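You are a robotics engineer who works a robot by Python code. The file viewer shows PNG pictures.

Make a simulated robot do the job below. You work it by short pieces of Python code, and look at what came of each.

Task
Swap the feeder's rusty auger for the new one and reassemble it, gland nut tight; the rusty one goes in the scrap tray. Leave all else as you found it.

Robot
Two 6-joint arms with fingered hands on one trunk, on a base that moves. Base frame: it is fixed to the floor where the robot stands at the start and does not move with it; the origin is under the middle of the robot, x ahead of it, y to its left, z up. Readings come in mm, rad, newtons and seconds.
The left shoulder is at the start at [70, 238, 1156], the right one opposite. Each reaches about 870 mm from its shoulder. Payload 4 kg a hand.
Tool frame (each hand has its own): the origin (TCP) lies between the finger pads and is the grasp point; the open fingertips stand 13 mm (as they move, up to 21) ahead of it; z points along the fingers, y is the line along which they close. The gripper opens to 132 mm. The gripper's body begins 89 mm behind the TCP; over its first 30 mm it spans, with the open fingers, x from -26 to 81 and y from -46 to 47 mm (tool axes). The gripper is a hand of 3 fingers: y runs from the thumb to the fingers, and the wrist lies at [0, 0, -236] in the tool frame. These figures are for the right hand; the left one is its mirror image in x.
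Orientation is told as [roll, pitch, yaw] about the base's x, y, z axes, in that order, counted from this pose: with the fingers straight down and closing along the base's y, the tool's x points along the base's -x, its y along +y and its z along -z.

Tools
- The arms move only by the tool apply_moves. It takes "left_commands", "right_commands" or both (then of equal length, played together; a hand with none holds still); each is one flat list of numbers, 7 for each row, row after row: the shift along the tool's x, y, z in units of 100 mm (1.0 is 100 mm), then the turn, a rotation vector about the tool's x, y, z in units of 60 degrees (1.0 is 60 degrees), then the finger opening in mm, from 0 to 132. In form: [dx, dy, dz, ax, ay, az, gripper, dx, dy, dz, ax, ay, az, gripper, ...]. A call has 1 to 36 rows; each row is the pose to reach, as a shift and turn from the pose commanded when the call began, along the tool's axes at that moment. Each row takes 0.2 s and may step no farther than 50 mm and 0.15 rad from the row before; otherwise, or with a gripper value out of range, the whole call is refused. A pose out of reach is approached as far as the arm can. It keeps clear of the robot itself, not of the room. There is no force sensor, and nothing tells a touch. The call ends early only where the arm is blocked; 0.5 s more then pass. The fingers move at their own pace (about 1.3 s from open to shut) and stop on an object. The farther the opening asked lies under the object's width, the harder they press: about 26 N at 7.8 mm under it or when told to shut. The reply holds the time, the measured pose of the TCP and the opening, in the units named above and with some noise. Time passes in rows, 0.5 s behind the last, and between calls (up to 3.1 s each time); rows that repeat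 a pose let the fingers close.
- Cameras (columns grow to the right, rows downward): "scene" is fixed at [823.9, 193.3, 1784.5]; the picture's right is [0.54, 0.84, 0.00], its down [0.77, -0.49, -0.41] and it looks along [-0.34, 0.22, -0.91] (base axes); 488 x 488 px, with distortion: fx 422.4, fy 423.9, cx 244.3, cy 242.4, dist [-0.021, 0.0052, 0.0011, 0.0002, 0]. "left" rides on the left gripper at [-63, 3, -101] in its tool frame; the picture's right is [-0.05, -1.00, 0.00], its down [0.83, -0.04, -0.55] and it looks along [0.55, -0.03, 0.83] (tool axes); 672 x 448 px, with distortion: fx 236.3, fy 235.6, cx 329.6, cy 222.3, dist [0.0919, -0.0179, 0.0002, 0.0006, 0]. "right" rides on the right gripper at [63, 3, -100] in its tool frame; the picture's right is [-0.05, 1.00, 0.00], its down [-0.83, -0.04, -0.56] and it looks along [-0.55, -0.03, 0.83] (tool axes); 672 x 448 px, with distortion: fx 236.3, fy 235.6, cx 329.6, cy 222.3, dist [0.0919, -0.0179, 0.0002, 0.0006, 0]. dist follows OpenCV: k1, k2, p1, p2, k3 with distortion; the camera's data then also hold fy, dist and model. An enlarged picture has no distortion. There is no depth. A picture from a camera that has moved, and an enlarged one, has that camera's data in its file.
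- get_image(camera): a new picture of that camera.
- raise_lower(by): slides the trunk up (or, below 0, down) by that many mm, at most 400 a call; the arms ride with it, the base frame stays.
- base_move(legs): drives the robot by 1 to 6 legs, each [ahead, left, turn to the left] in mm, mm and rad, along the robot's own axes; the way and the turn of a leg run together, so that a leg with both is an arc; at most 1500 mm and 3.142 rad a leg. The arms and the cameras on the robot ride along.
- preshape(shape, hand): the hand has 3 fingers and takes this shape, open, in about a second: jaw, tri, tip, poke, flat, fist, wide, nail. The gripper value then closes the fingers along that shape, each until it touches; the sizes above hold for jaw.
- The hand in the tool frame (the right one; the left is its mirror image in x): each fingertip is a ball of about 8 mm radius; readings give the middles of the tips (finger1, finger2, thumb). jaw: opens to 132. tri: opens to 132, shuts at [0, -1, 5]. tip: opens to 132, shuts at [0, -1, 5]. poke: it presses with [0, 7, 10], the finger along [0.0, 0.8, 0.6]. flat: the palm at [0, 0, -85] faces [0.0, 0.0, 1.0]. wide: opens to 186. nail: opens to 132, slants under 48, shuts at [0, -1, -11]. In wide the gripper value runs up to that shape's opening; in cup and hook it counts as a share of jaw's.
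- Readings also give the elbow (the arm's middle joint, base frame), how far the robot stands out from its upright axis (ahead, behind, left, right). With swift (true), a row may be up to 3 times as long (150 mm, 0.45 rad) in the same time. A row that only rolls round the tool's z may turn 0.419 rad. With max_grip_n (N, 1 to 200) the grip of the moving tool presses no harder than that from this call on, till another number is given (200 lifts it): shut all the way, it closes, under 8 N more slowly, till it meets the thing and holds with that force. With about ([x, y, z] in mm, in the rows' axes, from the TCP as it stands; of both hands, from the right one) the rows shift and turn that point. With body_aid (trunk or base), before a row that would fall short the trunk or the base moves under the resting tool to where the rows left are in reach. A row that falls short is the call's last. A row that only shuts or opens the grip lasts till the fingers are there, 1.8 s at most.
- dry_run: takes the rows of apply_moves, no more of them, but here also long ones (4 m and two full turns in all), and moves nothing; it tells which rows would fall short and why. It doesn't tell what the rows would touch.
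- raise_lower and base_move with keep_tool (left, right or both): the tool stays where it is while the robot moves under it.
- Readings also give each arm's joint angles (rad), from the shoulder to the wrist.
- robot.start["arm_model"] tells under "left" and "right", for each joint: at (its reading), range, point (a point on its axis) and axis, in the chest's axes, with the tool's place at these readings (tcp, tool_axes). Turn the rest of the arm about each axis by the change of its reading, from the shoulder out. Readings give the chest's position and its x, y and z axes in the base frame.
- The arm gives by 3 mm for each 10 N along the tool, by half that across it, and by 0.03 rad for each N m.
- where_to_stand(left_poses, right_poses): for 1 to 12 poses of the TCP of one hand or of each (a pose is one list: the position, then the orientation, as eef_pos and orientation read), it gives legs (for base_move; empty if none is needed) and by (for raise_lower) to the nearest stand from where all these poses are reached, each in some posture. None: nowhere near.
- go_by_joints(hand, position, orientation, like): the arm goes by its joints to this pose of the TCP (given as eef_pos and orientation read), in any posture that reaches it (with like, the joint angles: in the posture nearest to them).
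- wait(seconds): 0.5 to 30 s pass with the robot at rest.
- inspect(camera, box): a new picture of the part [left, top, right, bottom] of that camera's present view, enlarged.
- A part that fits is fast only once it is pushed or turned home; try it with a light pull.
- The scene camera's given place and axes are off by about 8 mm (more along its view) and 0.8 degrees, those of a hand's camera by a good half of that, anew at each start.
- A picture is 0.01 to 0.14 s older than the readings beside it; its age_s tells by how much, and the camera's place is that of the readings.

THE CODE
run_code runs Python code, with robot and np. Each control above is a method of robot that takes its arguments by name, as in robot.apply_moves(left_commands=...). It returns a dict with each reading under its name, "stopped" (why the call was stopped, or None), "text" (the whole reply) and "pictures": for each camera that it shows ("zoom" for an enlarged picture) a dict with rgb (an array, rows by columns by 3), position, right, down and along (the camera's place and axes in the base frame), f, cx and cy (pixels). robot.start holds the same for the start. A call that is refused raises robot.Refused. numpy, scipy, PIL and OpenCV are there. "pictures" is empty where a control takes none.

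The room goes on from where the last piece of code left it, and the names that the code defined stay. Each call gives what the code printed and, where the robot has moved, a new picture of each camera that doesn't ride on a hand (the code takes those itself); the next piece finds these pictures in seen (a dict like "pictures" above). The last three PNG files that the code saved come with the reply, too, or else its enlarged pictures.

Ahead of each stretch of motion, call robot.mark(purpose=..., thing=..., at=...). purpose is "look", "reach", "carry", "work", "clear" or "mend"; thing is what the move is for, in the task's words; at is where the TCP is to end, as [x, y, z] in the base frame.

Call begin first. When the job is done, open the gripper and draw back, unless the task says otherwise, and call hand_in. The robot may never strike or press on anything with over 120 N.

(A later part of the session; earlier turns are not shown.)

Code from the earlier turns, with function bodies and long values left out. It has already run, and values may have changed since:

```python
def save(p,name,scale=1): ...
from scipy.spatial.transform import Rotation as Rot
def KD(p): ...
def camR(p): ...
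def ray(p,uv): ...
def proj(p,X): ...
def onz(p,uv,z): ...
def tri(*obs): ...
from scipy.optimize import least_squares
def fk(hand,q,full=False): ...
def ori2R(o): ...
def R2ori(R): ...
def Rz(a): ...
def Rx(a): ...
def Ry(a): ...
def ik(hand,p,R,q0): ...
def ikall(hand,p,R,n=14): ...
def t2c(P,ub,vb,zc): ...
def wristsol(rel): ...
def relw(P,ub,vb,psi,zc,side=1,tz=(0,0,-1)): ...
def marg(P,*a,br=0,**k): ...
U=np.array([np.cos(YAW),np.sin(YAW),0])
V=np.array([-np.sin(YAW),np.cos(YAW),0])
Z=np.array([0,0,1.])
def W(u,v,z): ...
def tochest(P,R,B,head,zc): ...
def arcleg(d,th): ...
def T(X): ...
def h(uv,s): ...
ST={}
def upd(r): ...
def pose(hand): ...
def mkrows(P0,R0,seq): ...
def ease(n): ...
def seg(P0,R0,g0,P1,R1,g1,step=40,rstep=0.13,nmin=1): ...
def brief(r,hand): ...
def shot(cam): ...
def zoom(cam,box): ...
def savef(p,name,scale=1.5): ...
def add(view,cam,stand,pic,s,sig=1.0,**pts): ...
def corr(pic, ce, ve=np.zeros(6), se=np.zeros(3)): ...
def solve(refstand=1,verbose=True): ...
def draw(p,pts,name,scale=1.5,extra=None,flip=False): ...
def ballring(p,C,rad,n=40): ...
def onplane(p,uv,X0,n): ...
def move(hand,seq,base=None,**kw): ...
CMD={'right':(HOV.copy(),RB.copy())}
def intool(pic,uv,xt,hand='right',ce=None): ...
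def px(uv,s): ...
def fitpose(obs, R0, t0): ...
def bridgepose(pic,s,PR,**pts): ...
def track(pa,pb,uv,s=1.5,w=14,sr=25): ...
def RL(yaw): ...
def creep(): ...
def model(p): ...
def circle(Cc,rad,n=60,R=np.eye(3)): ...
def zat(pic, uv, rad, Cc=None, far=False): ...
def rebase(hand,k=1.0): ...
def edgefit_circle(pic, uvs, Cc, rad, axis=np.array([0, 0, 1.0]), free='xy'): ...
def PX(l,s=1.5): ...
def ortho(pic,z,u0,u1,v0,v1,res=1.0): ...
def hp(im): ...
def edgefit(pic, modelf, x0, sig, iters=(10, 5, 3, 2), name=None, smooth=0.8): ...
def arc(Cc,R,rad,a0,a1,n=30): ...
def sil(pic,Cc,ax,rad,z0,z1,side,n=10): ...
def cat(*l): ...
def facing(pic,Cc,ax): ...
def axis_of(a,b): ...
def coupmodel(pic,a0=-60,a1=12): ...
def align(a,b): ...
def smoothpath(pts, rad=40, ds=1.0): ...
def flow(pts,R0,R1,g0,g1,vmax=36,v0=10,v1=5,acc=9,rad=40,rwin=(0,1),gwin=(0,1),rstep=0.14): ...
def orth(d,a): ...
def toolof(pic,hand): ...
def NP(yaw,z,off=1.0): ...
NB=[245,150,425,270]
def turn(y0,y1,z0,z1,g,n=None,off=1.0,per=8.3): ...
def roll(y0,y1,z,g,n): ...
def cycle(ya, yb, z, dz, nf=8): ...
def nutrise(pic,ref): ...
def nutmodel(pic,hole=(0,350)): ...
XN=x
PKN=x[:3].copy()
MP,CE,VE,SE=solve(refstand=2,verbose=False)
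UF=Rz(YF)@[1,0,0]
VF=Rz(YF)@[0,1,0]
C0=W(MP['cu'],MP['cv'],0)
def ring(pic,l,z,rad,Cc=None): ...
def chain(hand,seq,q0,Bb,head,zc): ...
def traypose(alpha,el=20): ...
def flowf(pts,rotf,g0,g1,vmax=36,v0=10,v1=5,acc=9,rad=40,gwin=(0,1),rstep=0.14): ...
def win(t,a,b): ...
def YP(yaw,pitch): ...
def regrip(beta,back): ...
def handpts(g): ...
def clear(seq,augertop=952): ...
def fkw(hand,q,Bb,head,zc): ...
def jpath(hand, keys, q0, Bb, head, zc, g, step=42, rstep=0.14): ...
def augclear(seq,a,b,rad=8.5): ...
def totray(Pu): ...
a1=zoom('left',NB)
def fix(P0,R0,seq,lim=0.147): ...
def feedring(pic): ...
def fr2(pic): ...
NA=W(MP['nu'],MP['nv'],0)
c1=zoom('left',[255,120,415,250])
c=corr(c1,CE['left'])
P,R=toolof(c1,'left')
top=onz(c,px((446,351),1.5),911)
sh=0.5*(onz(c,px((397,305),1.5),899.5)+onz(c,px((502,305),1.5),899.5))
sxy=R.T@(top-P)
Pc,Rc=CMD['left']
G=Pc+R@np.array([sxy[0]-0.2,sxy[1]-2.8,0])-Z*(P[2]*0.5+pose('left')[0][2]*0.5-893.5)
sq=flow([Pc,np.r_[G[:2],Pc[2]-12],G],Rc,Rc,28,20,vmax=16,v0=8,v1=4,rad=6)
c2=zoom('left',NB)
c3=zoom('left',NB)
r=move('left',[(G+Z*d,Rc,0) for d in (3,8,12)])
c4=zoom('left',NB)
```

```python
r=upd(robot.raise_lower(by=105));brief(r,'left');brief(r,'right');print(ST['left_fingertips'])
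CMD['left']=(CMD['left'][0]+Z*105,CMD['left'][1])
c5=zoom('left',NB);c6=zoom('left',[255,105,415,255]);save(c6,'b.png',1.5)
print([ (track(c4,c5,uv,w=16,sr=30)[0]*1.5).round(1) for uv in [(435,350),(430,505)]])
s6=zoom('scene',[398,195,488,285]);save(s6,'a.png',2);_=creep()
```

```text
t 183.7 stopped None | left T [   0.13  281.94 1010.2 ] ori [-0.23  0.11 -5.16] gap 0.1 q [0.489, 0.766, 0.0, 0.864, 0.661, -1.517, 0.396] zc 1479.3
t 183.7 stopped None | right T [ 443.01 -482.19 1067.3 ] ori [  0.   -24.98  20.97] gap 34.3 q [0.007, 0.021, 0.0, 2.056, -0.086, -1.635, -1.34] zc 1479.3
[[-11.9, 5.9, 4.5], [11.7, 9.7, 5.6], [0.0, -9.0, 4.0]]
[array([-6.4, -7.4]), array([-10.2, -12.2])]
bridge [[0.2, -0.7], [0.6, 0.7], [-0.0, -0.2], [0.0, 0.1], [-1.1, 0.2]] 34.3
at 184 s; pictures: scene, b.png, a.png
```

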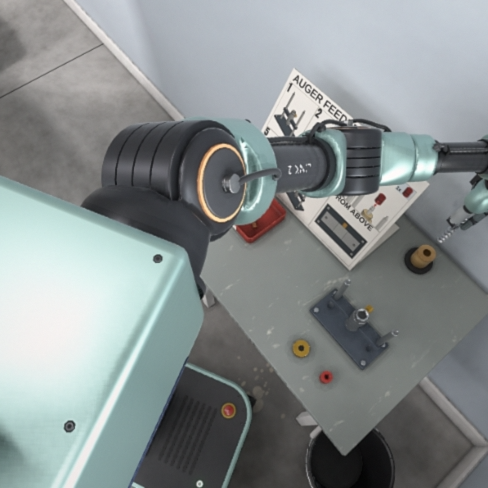

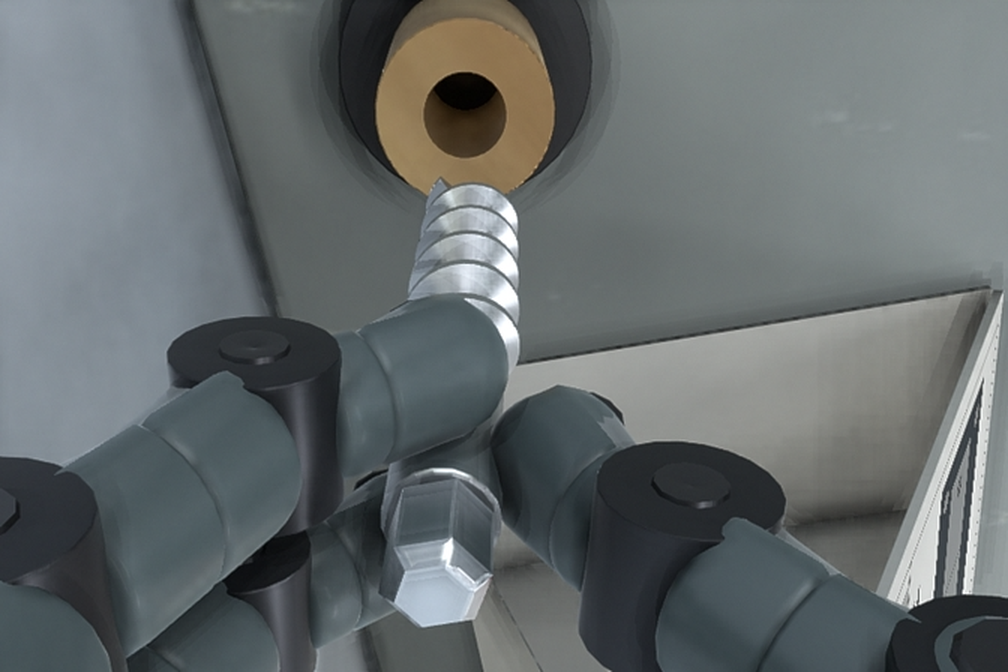

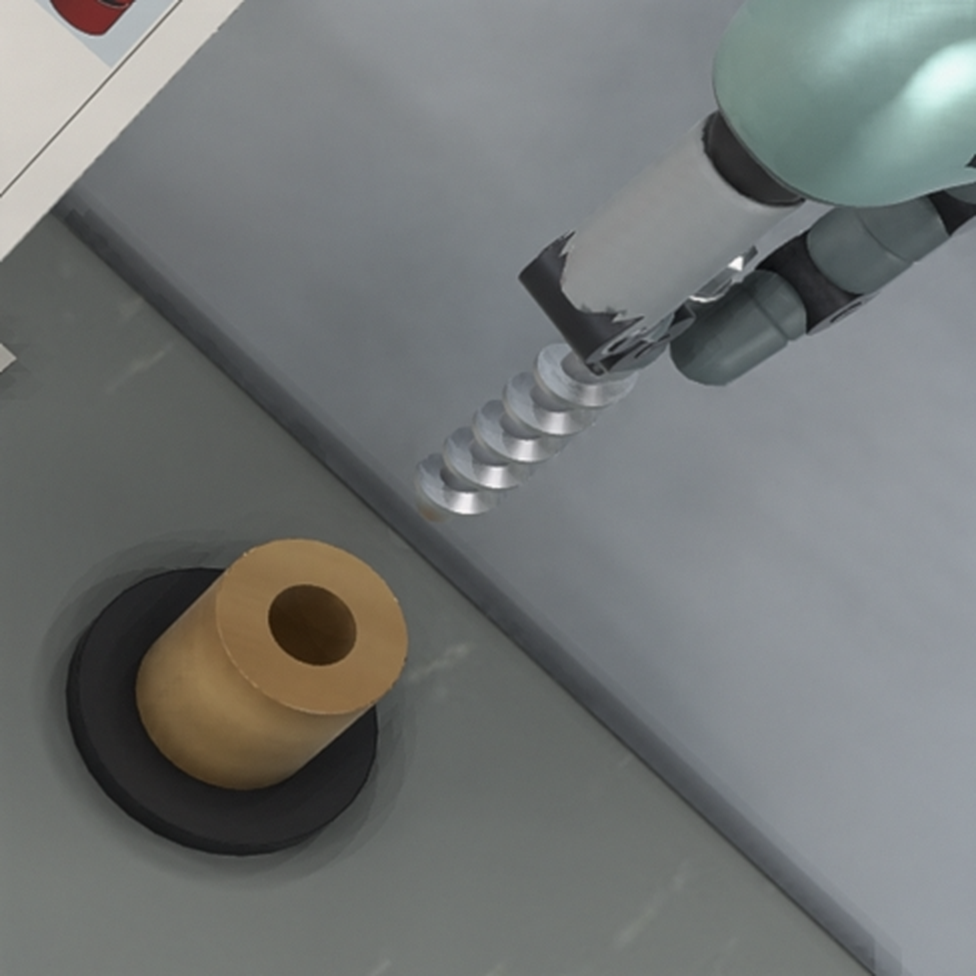

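```python
def raydist(pic,uv,A,d):
    o,e=ray(pic,uv);n=np.cross(e,d);n/=np.linalg.norm(n);return (A-o)@n
def augfit(ch,top,shL,shR,edgesL,edgesR,front,cs=None,sp=None,P=None,R=None):
    # axis through top centre A with direction d (down); lengths: shoulder 11.5, lowest flight about 112
    def f(x):
        A=P+R@x[:3];d=R@axis_of(x[3],x[4]);rf=x[5];res=[]
        res+=list((proj(ch,A)[0]-px(top,1.5))/1.0)
        res+=[(abs(raydist(ch,px(u,1.5),A,d))-6.45)/0.12 for u in (shL,shR)]
        res+=[(abs(raydist(ch,px(u,1.5),A,d))-rf)/0.25 for u in edgesL+edgesR]
        res+=[(rf-8.7)/0.15,(x[2]+17)/1.5,x[0]/1.0,x[3]/0.1,x[4]/0.1]
        if cs is not None:
            off=x[6:8];q=dict(cs);q['cx']=cs['cx']+off[0];q['cy']=cs['cy']+off[1]
            res+=[raydist(q,px(u,2),A,d)/0.35 for u in sp]+list(off/8)
        return res
    so=least_squares(f,[0,4,-17,0,0,8.7,0,0]);x=so.x
    d=axis_of(x[3],x[4]);print('top',x[:3],'tilt deg',np.degrees(x[3:5]),'rf',x[5],'end',x[:3]+d*123,'res',np.abs(so.fun).max().round(2),x[6:])
    return x[:3],d
ch=corr(c6,CE['left']);P,R=toolof(c6,'left');cs=corr(s6,CE['scene'])
print('stand hole',proj(cs,W(0.3,284,836))*2,T(onz(ch,px((465,115),1.5),836)))
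At,Ad=augfit(ch,(437,597),(381,515),(502,515),[(426,215),(418,245),(412,280)],[(518,218),(519,246),(519,280),(520,330)],None,cs,[(434,513),(459,483),(485,458),(517,432),(549,403),(586,375),(718,272)],P,R)
print(proj(cs,P+R@(At+Ad*123))*2,proj(cs,P+R@(At+Ad*11.5))*2)
```

```text
stand hole [[312.76 629.96]] [ -0.2  284.06 836.  ]
top [  0.37   4.58 -19.47] tilt deg [ 1.25 -1.74] rf 8.78211529735887 end [  3.06   0.84 103.44] res 3.75 [1.02 3.12]
[[429.93 499.32]] [[702.75 269.64]]
at 184 s; pictures: none, as the robot has not moved
```

```python
Xh=[P+R@(At+0)]*0
hv=[R.T@(onplane(ch,px(u,1.5),P+R@At,R@Ad)-P)-At for u in [(401,600),(415,573),(455,568),(478,592),(462,618),(420,623)]]
ang=[np.degrees(np.arctan2((R@v)@VF,(R@v)@UF))%60 for v in hv];print('hex angle',np.round(ang))
Pm=0.5*(P+pose('left')[0]);CMD['left']=(CMD['left'][0]+0.8*(Pm-CMD['left'][0]),CMD['left'][1])
P0,R0_=CMD['left']
RI=YP(240,0);RI=align(RI@Ad,-Z)@RI
Aend=At+Ad*123
HI=C0+Z*916.5-RI@Aend
robot.mark(purpose='carry',thing='new auger, into the barrel',at=list(HI-Z*87))
sq=flow([P0,W(2,200,1040),W(7,50,1040),HI],R0_,RI,0,0,rad=[50,30],vmax=28,v0=6,v1=3,acc=6,rwin=(0.1,0.9))
print([T(p).round().tolist() for p,_,_ in sq])
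r=move('left',sq)
c7=zoom('left',[255,105,415,255]);save(c7,'b.png',1.5)
s7=zoom('scene',[330,260,412,342]);save(s7,'a.png',2)
c8=zoom('left',[273,120,385,195]);save(c8,'c.png',1.5)
```

```text
hex angle [30. 25. 21. 29. 36. 26.]
[[0.0, 276.0, 1012.0], [1.0, 267.0, 1015.0], [1.0, 252.0, 1021.0], [1.0, 233.0, 1027.0], [2.0, 209.0, 1034.0], [3.0, 181.0, 1038.0], [4.0, 154.0, 1040.0], [4.0, 126.0, 1040.0], [5.0, 99.0, 1040.0], [6.0, 76.0, 1040.0], [7.0, 56.0, 1038.0], [7.0, 40.0, 1033.0], [8.0, 29.0, 1028.0], [8.0, 21.0, 1024.0], [8.0, 17.0, 1021.0], [8.0, 15.0, 1020.0]]
t 187.1 stopped None | left T [  10.     13.77 1019.5 ] ori [  1.55  -1.2  -22.98] gap 0.3 q [-0.26, 0.784, 0.0, 2.049, 0.745, -1.621, 0.883] zc 1478.9
   left joints allow a turn about the tool's z of [3.84, -2.094]
  err [ 1.94 -0.78 -0.41] [-0.16  0.12  0.32] tips [[-11.9, 5.9, 4.5], [11.7, 8.9, 5.2], [0.0, -9.0, 4.0]]
at 187 s; pictures: scene, b.png, a.png, c.png
```

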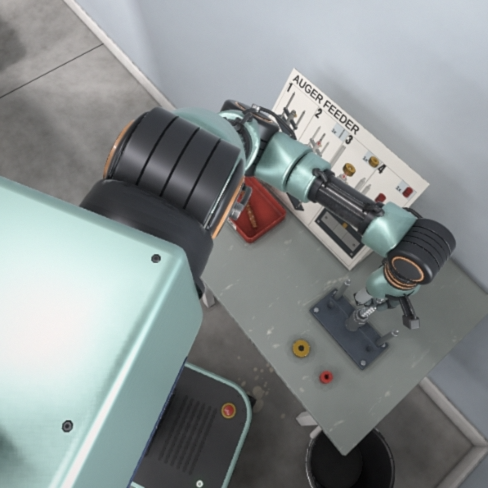

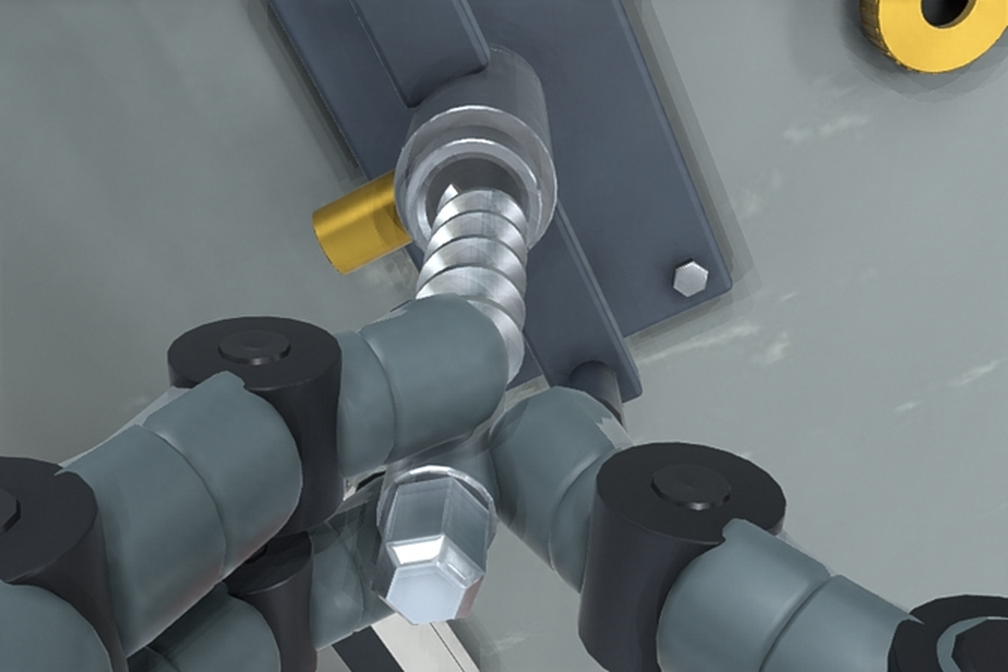

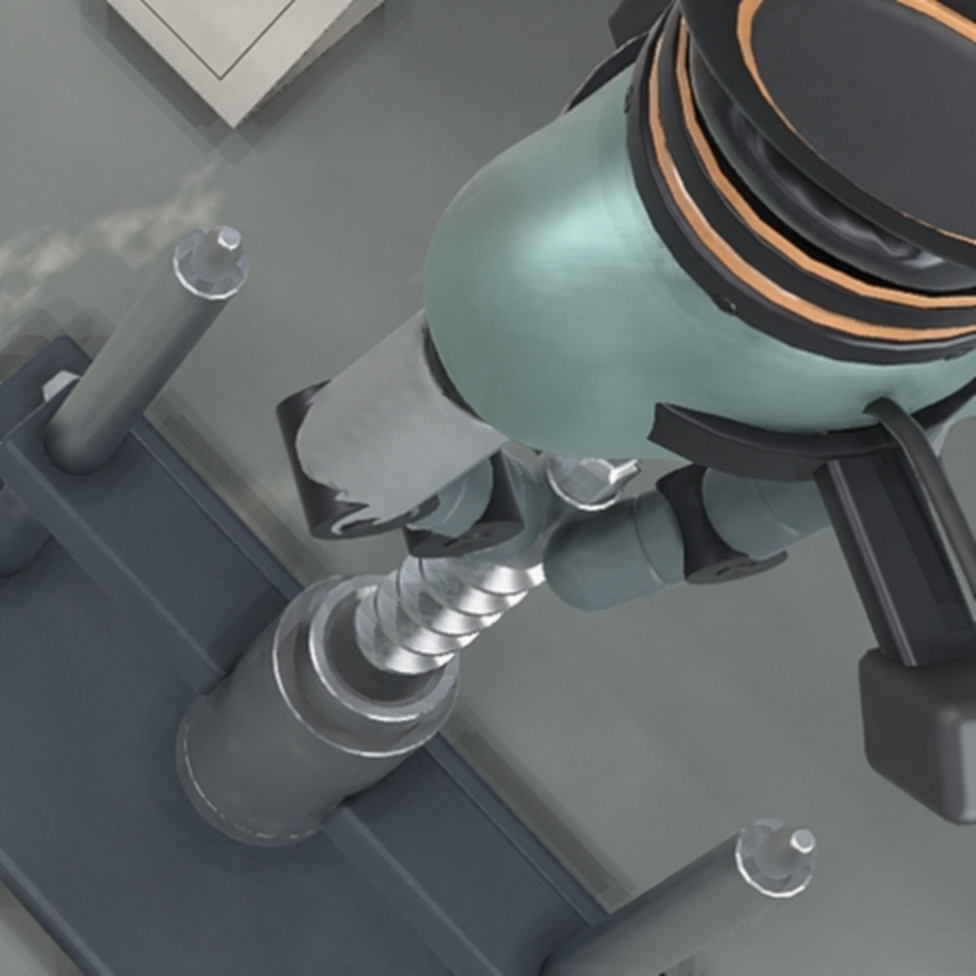

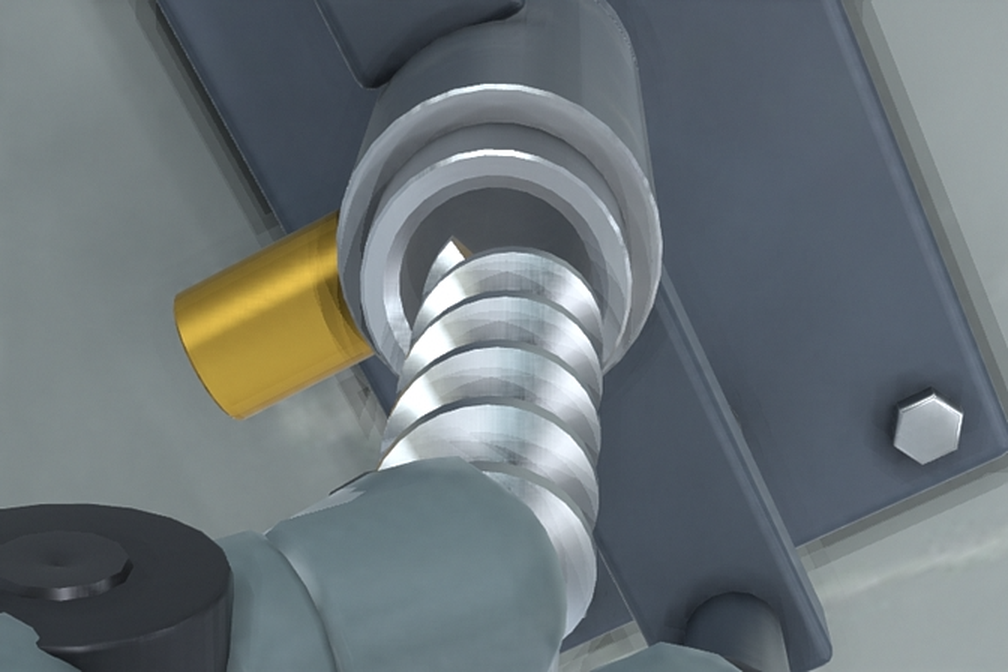

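```python
def mouth(pic):
    def m(x):
        Cc=C0+x[:3];R=facing(pic,Cc,Z)
        return cat(arc(Cc+Z*910.0,R,13.45,-110,110,30),arc(Cc+Z*897.8,R,17.05,-110,110,30))
    return m
def recentre(pic,name=None,x0=(0,0,0)):
    x,e=edgefit(pic,mouth(pic),x0,[2,2,0.7],name=name);q=dict(pic);q['position']=pic['position']-x;print('mouth offset',x,e);return q
ch=recentre(corr(c7,CE['left']));cs=recentre(corr(s7,CE['scene']),'a.png')
P,R=toolof(c7,'left');P=P+(ch['position']-corr(c7,CE['left'])['position'])
At,Ad=augfit(ch,(428,596),(376,512),(497,512),[(435,222),(427,250),(417,287)],[(527,222),(527,250),(526,285),(524,335)],None,cs,[(398,629),(425,603),(452,577),(586,474)],P,R)
for s_ in (0,11.5,50,80,112,123): print(s_,T(P+R@(At+Ad*s_))-T(C0))
print('axis world',np.degrees(np.array([(R@Ad)@U,(R@Ad)@V])))
draw(ch,sum([circle(P+R@(At+Ad*s_),8.75,30,align(Z,R@Ad)) for s_ in (85,112)],[]),'b.png')
draw(cs,sum([circle(P+R@(At+Ad*s_),8.75,30,align(Z,R@Ad)) for s_ in (85,112)],[])+circle(P+R@(At+Ad*11.5),6.45,20),'a.png',2)
```

```text
mouth offset [0.7  0.21 1.02] 0.17574364320536218
mouth offset [-0.08 -0.18  0.06] 0.06348310979724317
top [  0.37   5.47 -19.35] tilt deg [ 1.88 -3.05] rf 8.786336488669388 end [  4.41  -1.07 103.41] res 1.67 [1.05 1.73]
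0 [   0.94    0.97 1039.89]
11.5 [   0.68    0.78 1028.4 ]
50 [ -0.2    0.14 989.91]
80 [ -0.88  -0.36 959.92]
112 [ -1.6   -0.89 927.94]
123 [ -1.85  -1.07 916.94]
axis world [-1.3  -0.95]
at 187 s; pictures: b.png, a.png
```

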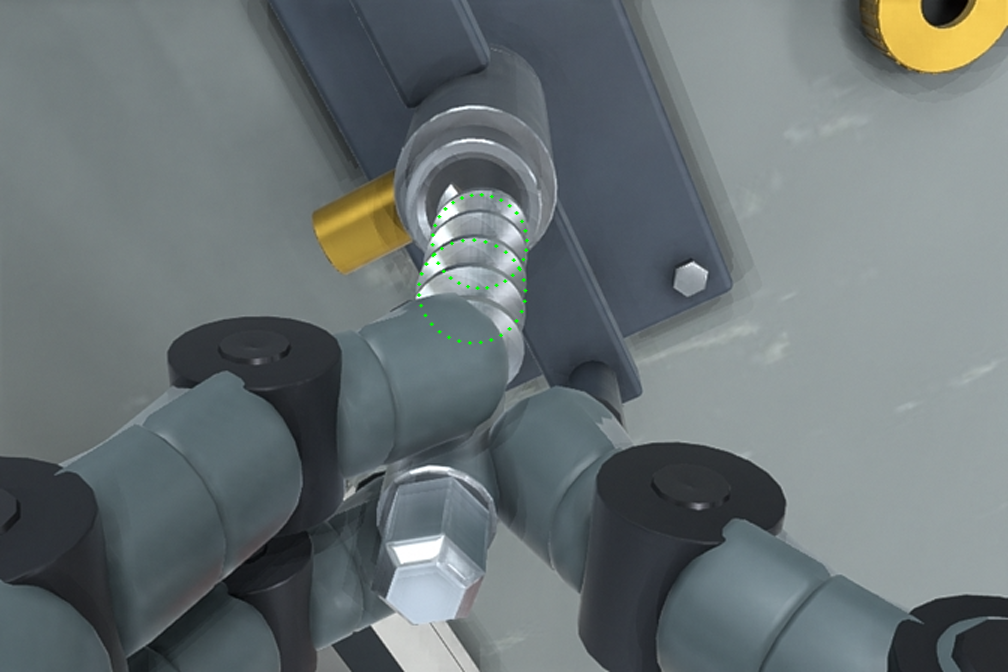

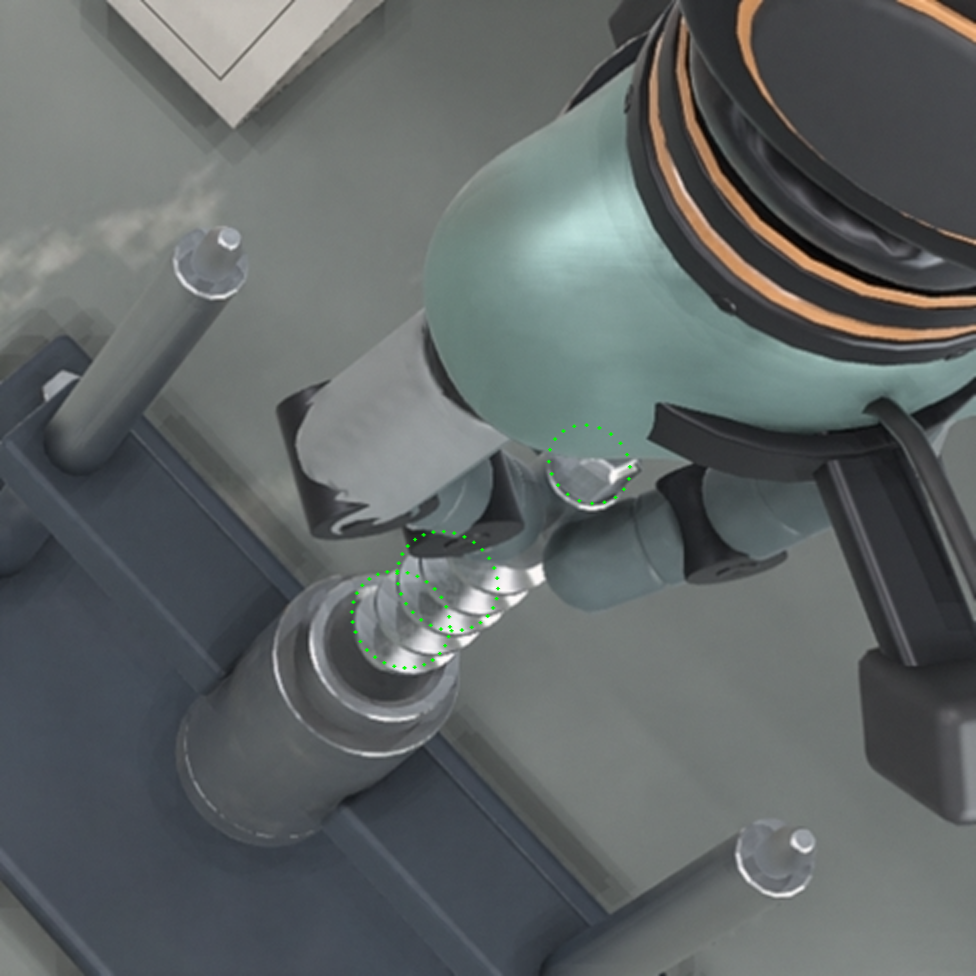

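```python
Pc,Rc=CMD['left']
dR=align(R@Ad,-Z);dR=Rot.from_rotvec(Rot.from_matrix(dR).as_rotvec()*0.9).as_matrix()
tipw=P+R@(At+Ad*115)+U*0.4
shift=np.r_[(C0-tipw)[:2],0]
Rn=dR@Rc;Pn=Pc+shift+(R@(At+Ad*115))-dR@R@(At+Ad*115)
print(Pn-Pc)
sq=[(Pn-Z*1,Rn,0)]+[(Pn-Z*d,Rn,0) for d in (3,7,12,18,24,30)]
r=move('left',sq)
c9=zoom('left',[255,105,415,255]);save(c9,'b.png',1.5)
print([ (track(c7,c9,uv,w=16,sr=30)[0]*1.5).round(1) for uv in [(435,475),(428,596)]])
```

```text
[-0.62 -0.56 -0.05]
t 189.0 stopped None | left T [  7.84  14.31 992.2 ] ori [  3.04  -1.89 -23.03] gap 0.5 q [-0.291, 0.717, 0.0, 1.998, 0.665, -1.546, 0.827] zc 1479.0
   left joints allow a turn about the tool's z of [3.84, -2.094]
  err [0.36 0.08 2.35] [-0.05 -0.03  0.3 ] tips [[-12.1, 2.5, 3.9], [12.4, 10.3, 5.5], [0.0, -9.0, 4.0]]
[array([-0.6,  1.6]), array([-1.5,  1.7])]
at 189 s; pictures: scene, b.png
```

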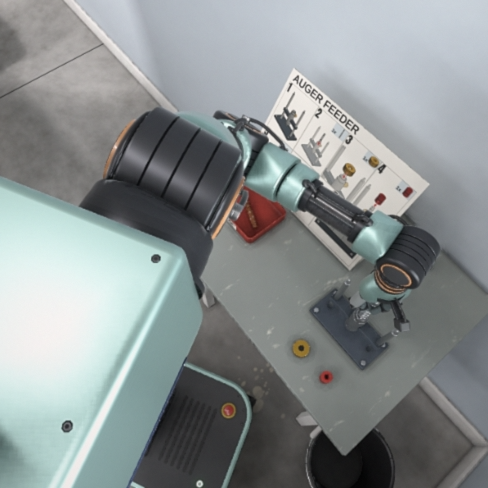

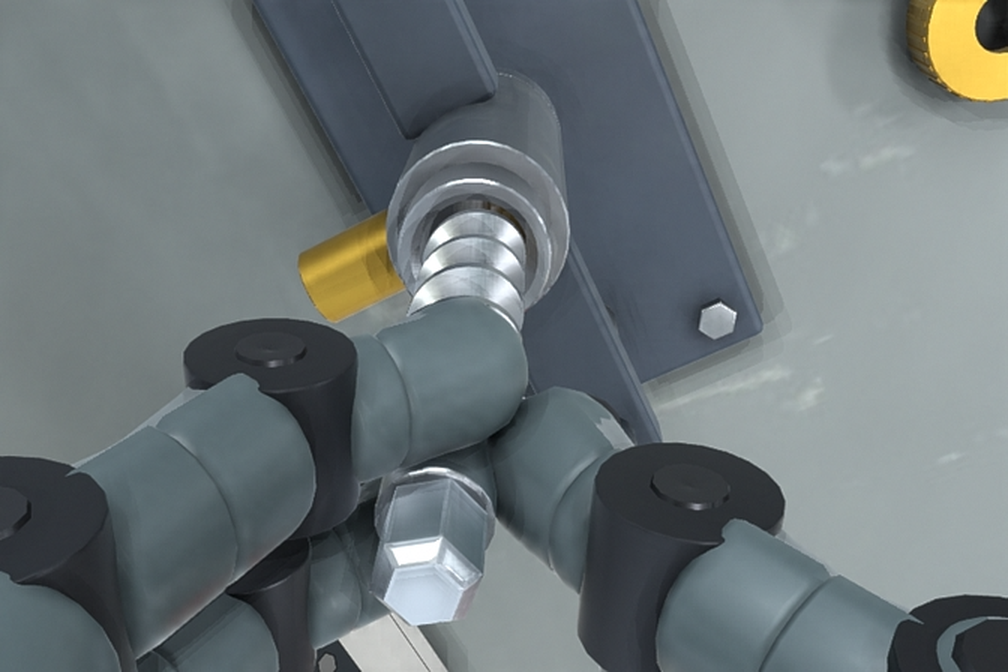

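```python
r=move('left',[(Pn-Z*d,Rn,0) for d in (35,43,53,63,72,79,84,87,88.5)])
c10=zoom('left',[255,105,415,255]);save(c10,'b.png',1.5)
print([ (track(c7,c10,uv,w=16,sr=30)[0]*1.5).round(1) for uv in [(435,475),(428,596)]])
```

```text
t 191.2 stopped None | left T [  9.09  12.87 933.5 ] ori [  3.09  -1.95 -23.03] gap 1.4 q [-0.272, 0.562, 0.0, 1.838, 0.531, -1.463, 0.693] zc 1478.3
   left joints allow a turn about the tool's z of [3.665, -2.269]
  err [ 1.76 -1.22  2.15] [-0.02 -0.11  0.3 ] tips [[-11.8, 3.4, 2.5], [12.4, 10.3, 5.5], [0.8, -8.2, 2.8]]
[array([-3. ,  3.1]), array([-3.4,  2.9])]
at 191 s; pictures: scene, b.png
```

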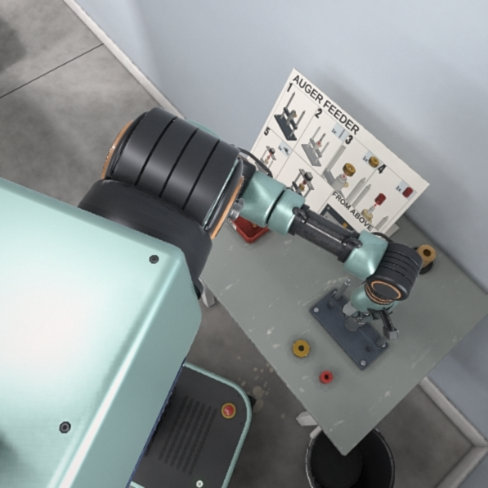

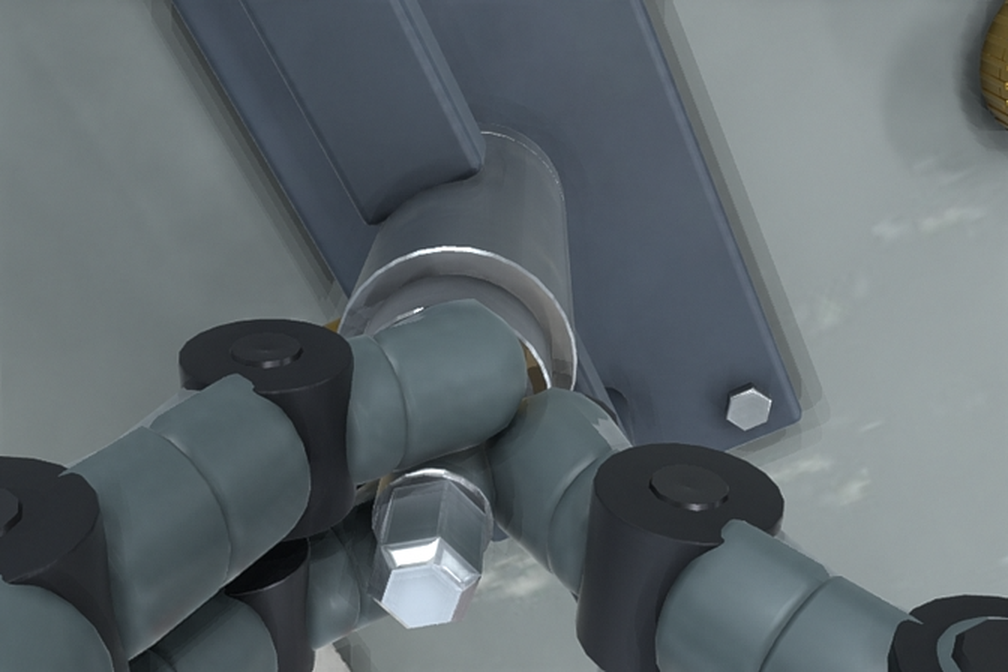

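```python
Pc,Rc=CMD['left']
robot.mark(purpose='clear',thing='new auger',at=list(Pc+Z*50))
r=move('left',[(Pc,Rc,12),(Pc,Rc,28)])
c11=zoom('left',NB);save(c11,'b.png',1.5)
```

```text
t 193.5 stopped None | left T [  8.04  14.29 930.5 ] ori [  2.98  -1.95 -22.98] gap 27.5 q [-0.271, 0.562, 0.0, 1.831, 0.532, -1.457, 0.689] zc 1478.9
   left joints allow a turn about the tool's z of [3.665, -2.269]
  err [ 0.56  0.08 -0.85] [-0.12 -0.06  0.36] tips [[-11.6, 22.6, 5.1], [12.2, 22.2, 4.8], [-0.7, -22.8, 4.1]]
at 193 s; pictures: scene, b.png
```

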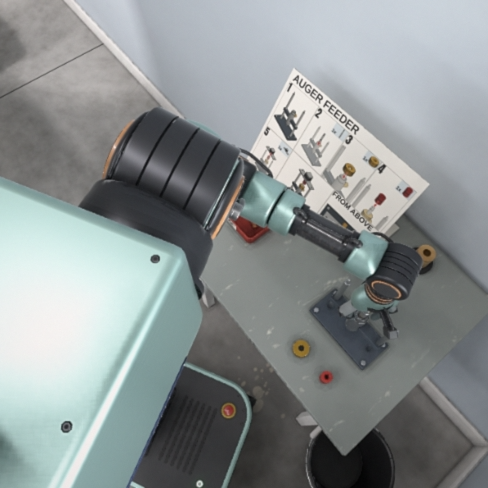

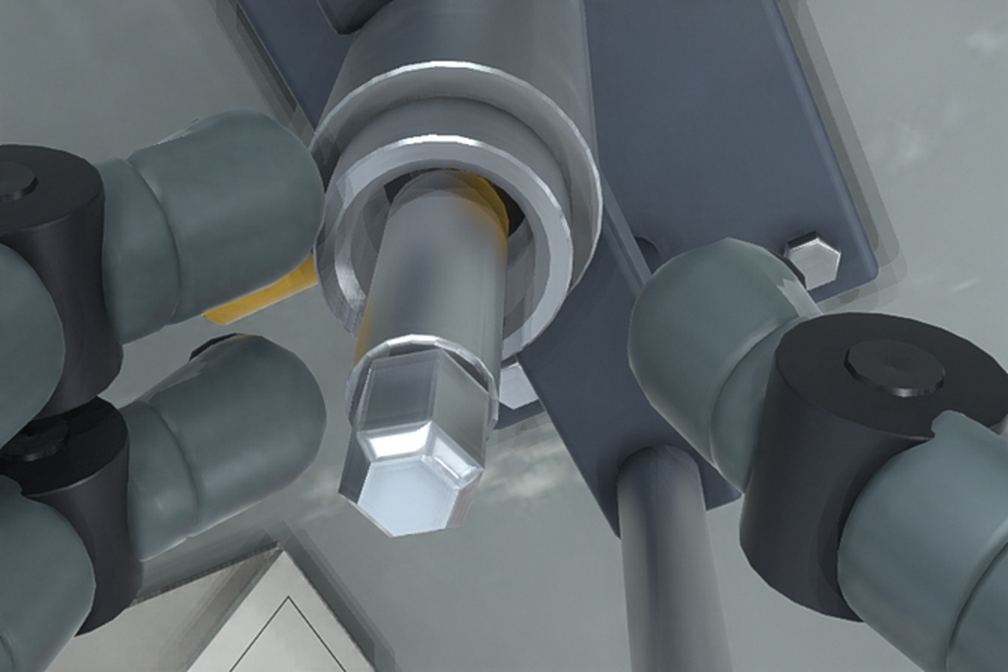

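```python
def shoulder(pic,z0=940.6,name=None,r0=6.45):
    def m(x):
        Cc=C0+x[:3];R=facing(pic,Cc,Z);return cat(arc(Cc,R,r0,-100,100,40),sil(pic,Cc,Z,r0,-8,-1,1,5),sil(pic,Cc,Z,r0,-8,-1,-1,5))
    x,e=edgefit(pic,m,[0,0,z0],[2,2,3],iters=(8,5,3,2),name=name);return np.array([x[:2]@UF[:2],x[:2]@VF[:2],x[2]]),e
co=recentre(corr(a1,CE['left']));print('old',shoulder(co,name='a.png'))
cn=recentre(corr(c11,CE['left']));print('new',shoulder(cn,name='b.png'))
s8=zoom('scene',[330,272,412,354]);save(s8,'c.png',2)
hv=[onz(cn,px(u,1.5),952)-C0 for u in [(372,463),(426,454),(462,487),(447,528),(392,535),(357,503)]];m_=np.mean(hv,0)
print('top',m_@UF,m_@VF,[round(np.degrees(np.arctan2((v-m_)@VF,(v-m_)@UF))%60) for v in hv],[round(np.linalg.norm((v-m_)[:2]),1) for v in hv])
hv=[onz(co,px(u,1.5),952)-C0 for u in [(414,447),(468,447),(497,482),(474,517),(410,517),(386,482)]];m_=np.mean(hv,0)
print('old top',m_@UF,m_@VF,[round(np.degrees(np.arctan2((v-m_)@VF,(v-m_)@UF))%60) for v in hv],[round(np.linalg.norm((v-m_)[:2]),1) for v in hv])
```

```text
mouth offset [ 0.9  -0.17 -0.07] 0.061495839626408
old (array([ -0.65,  -1.  , 940.93]), 0.21674333603269422)
mouth offset [-0.12 -0.3  -0.7 ] 0.029721247305636574
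new (array([ -1.81,   0.81, 935.99]), 0.6203738844353541)
top -0.14227874441538704 -0.005940673623026412 [16, 14, 16, 17, 12, 15] [np.float64(4.1), np.float64(4.1), np.float64(4.2), np.float64(4.2), np.float64(4.2), np.float64(4.2)]
old top -1.6967034251455244 -0.28167255501817073 [49, 46, 48, 54, 41, 47] [np.float64(4.0), np.float64(4.0), np.float64(4.4), np.float64(4.4), np.float64(4.3), np.float64(4.4)]
at 193 s; pictures: a.png, b.png, c.png
```

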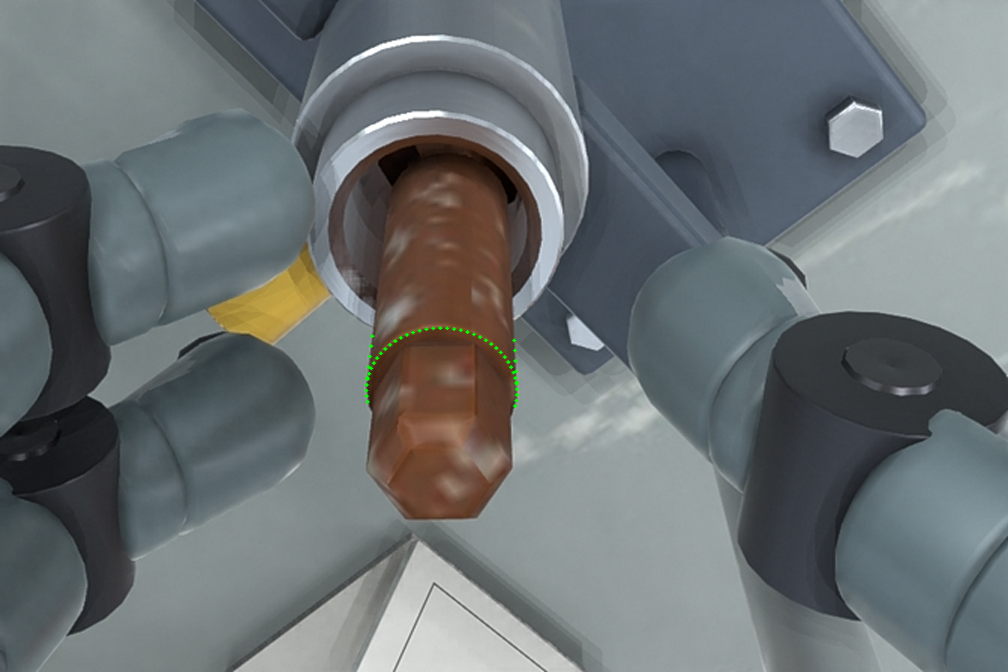

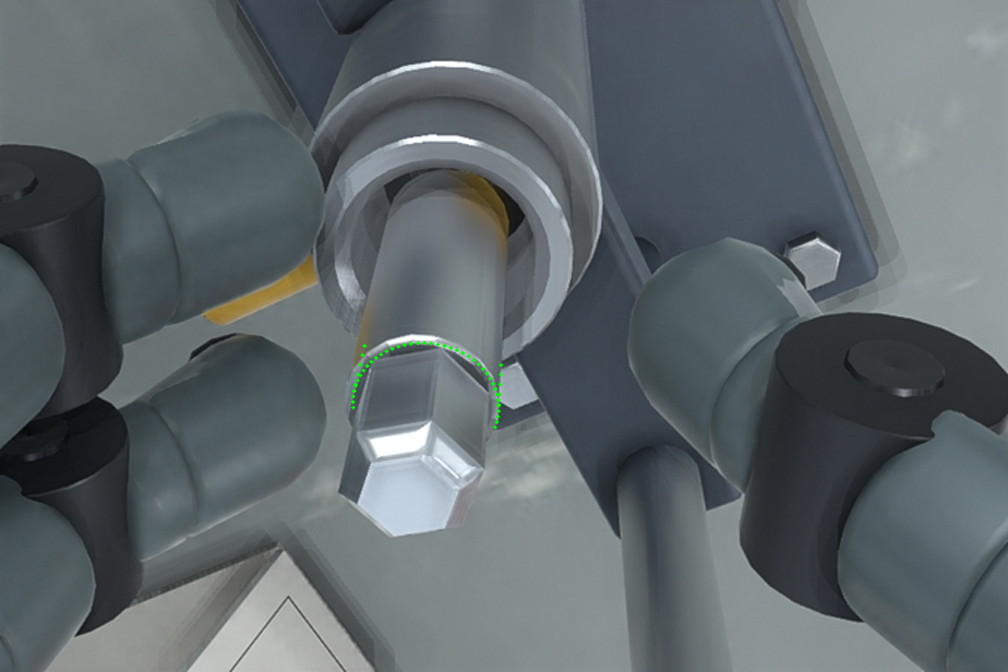

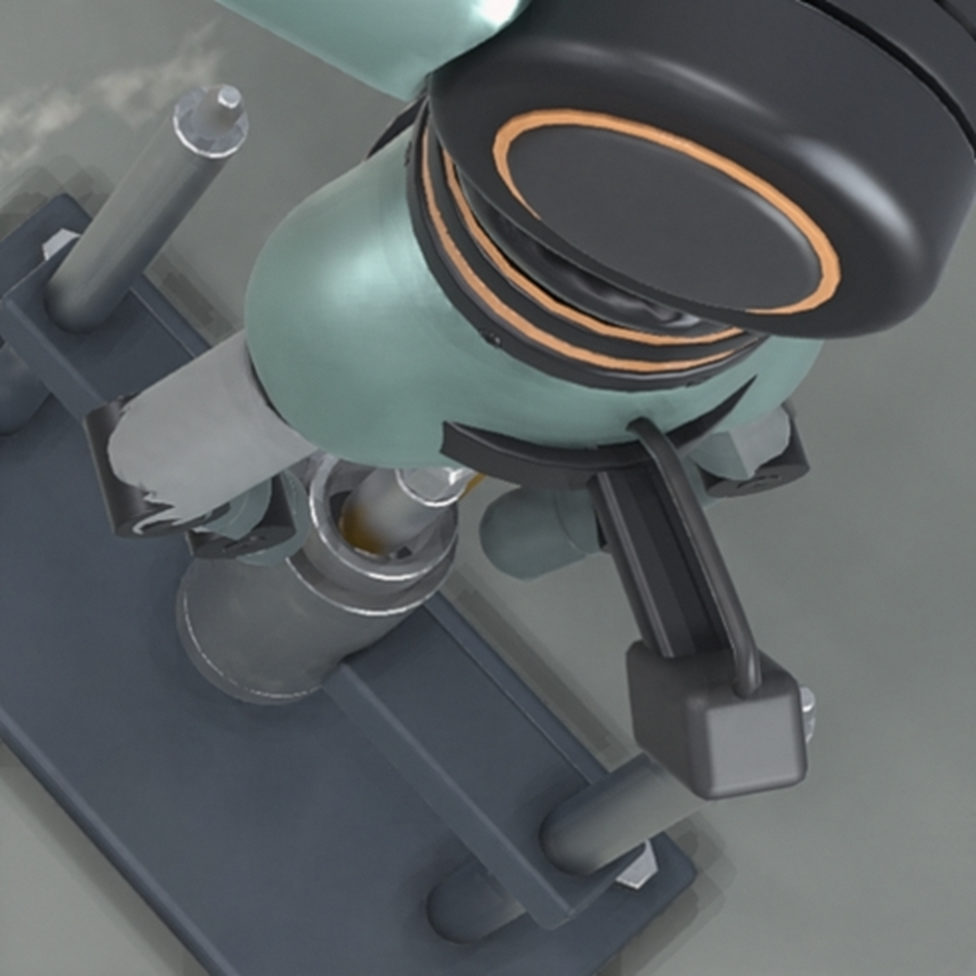

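```python
P0,R0_=CMD['left'];RNt=RL(270)
A=np.r_[PKN[:2],825]-RNt[:,1]*0.6
robot.mark(purpose='reach',thing='gland nut',at=list(A-Z*31))
sq=flow([P0,np.r_[P0[:2],990],np.r_[A[:2],985],A],R0_,RNt,28,52,rad=[22,80],v1=6,rwin=(0.1,0.5),gwin=(0.45,0.8));sq=fix(P0,R0_,sq)
print([T(p).round().tolist() for p,_,_ in sq],clear([(P0,R0_,28)]+sq))
r=move('left',sq,max_grip_n=200)
n20=zoom('left',[245,125,425,245]);c=corr(n20,CE['left']);P,R=toolof(n20,'left')
x,e=edgefit(c,nutmodel(c),[*PKN,0,0,*XN[5:]],[3,3,2,.002,.002,.01,.01,.01],name='b.png');print(T(x[:3]),'tool',R.T@(x[:3]-P),e)
s9=zoom('scene',[330,272,412,354]);save(s9,'a.png',2);_=creep()
```

```text
[[7.0, 14.0, 941.0], [7.0, 14.0, 958.0], [7.0, 11.0, 981.0], [0.0, -13.0, 989.0], [-6.0, -37.0, 988.0], [-14.0, -65.0, 984.0], [-21.0, -92.0, 964.0], [-24.0, -104.0, 931.0], [-25.0, -106.0, 900.0], [-25.0, -106.0, 875.0], [-25.0, -106.0, 854.0], [-25.0, -106.0, 839.0], [-25.0, -106.0, 831.0], [-25.0, -106.0, 825.0]] {'postL': 34.0, 'postR': 28.4, 'barrel': 11.2, 'nut': 20.7, 'coup': 59.7, 'auger': 5.4}
t 196.7 stopped None | left T [ -22.96 -106.91  826.6 ] ori [0.06 0.06 6.82] gap 51.0 q [-0.403, 0.173, 0.0, 1.702, 0.166, -1.297, 1.094] zc 1480.0
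   left joints allow a turn about the tool's z of [4.014, -1.92]
  err [ 1.92 -0.51  1.6 ] [0.05 0.06 0.1 ] tips [[-11.9, 33.3, 5.6], [12.1, 33.9, 6.1], [0.0, -35.5, 4.4]]
[ -24.7  -105.19  797.27] tool [ 1.04  0.6  28.78] 0.22019856424536705
bridge [[1.1, -0.3], [1.3, 0.2], [0.2, -0.1], [0.3, -0.1], [0.3, 0.0]] 34.3
at 197 s; pictures: scene, b.png, a.png
```

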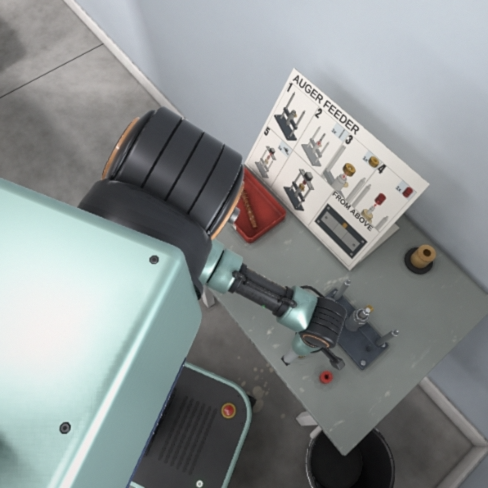

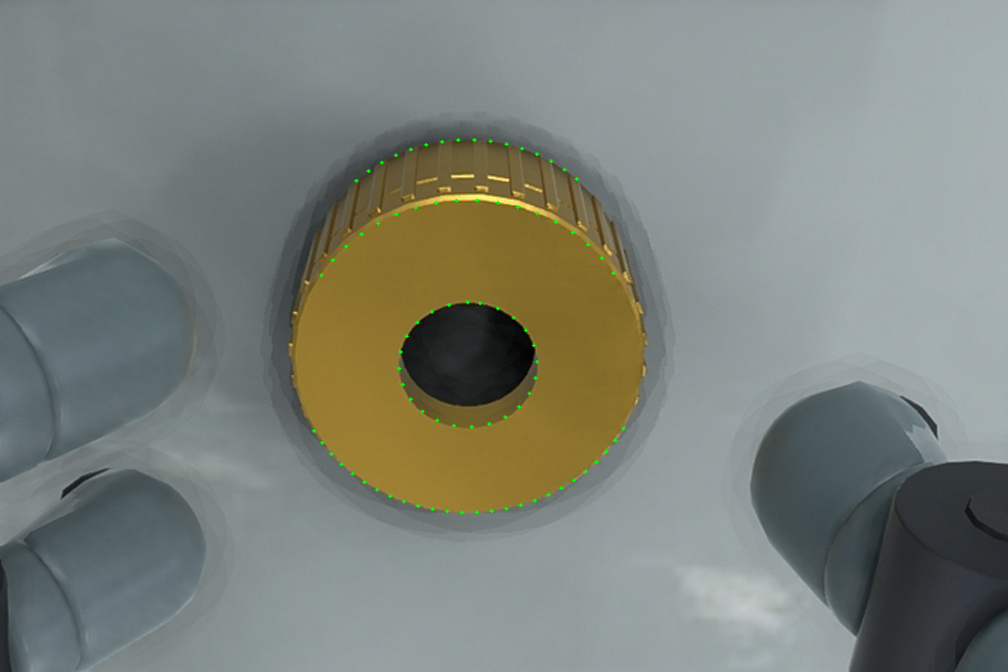

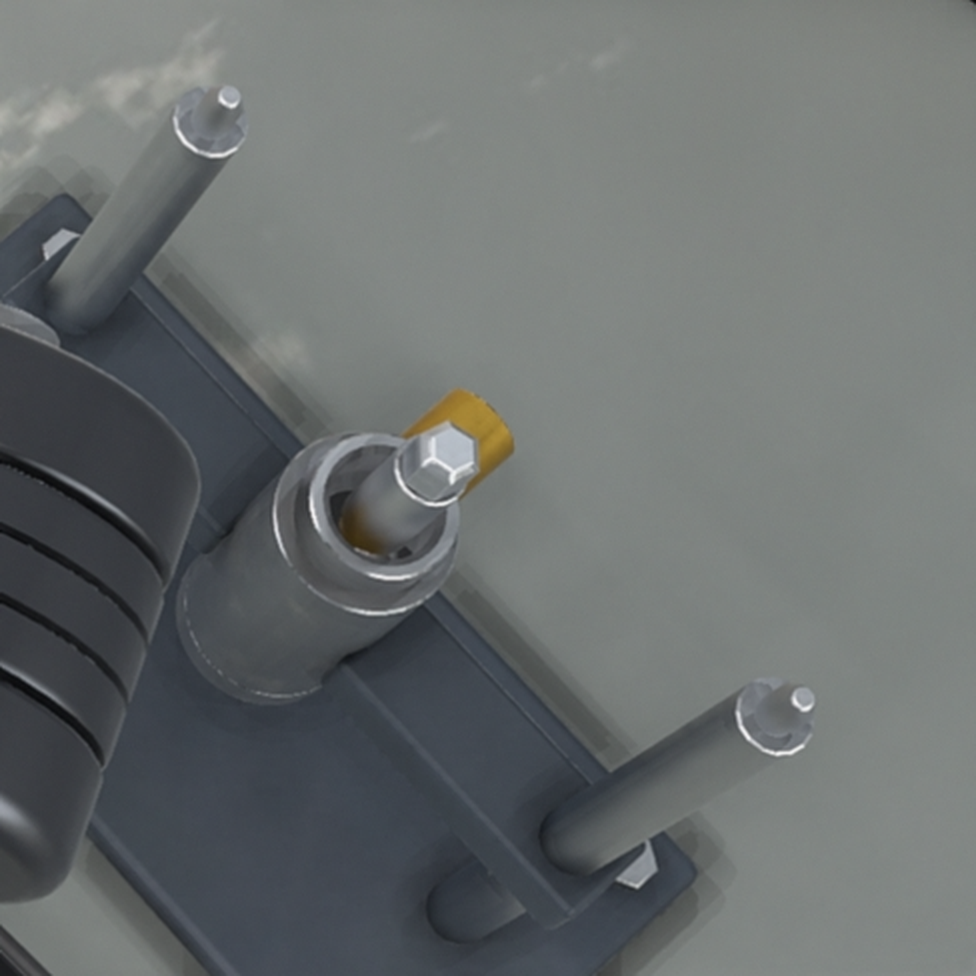

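```python
cs=recentre(corr(s9,CE['scene']))
X,e=tri((cs,px((451,452),2)),(cn,px((409.5,495),1.5)));print('auger top',T(X)-T(C0),e);ATOP=X
d=R.T@(x[:3]-P)-np.array([0.1,0.4,-2.8])
Pc,Rc=CMD['left'];G=Pc+R@d
robot.mark(purpose='reach',thing='gland nut',at=list(G))
sq=flow([Pc,G],Rc,Rc,52,46,vmax=14,v0=8,v1=3)+[(G,Rc,0),(G,Rc,0)]
r=move('left',sq)
n21=zoom('left',NB);c=corr(n21,CE['left']);P,R=toolof(n21,'left')
x,e=edgefit(c,nutmodel(c),[*(P+R@[0,0.4,-3]),0,0,*XN[5:]],[2,2,3,.05,.05,.01,.01,.01],name='b.png');print(T(x[:3]),'tool',R.T@(x[:3]-P),np.degrees(R.T@axis_of(*x[3:5]))[:2],e)
```

```text
mouth offset [ 0.03 -0.13  0.05] 0.2382398485593234
auger top [  1.04  -0.99 953.85] [0.17, 0.17]
t 199.2 stopped None | left T [ -24.48 -107.04  793.7 ] ori [0.06 0.06 6.82] gap 30.3 q [-0.367, 0.152, 0.0, 1.567, 0.152, -1.203, 1.072] zc 1479.9
   left joints allow a turn about the tool's z of [4.014, -1.92]
  err [ 1.48 -0.82  0.28] [0.05 0.06 0.1 ] tips [[-11.7, 21.6, 5.4], [11.8, 23.4, 5.8], [0.2, -22.2, 3.0]]
[ -24.75 -104.75  797.89] tool [-0.19  2.2  -3.81] [-1.37  0.63] 0.2946167101057773
at 199 s; pictures: scene, b.png
```

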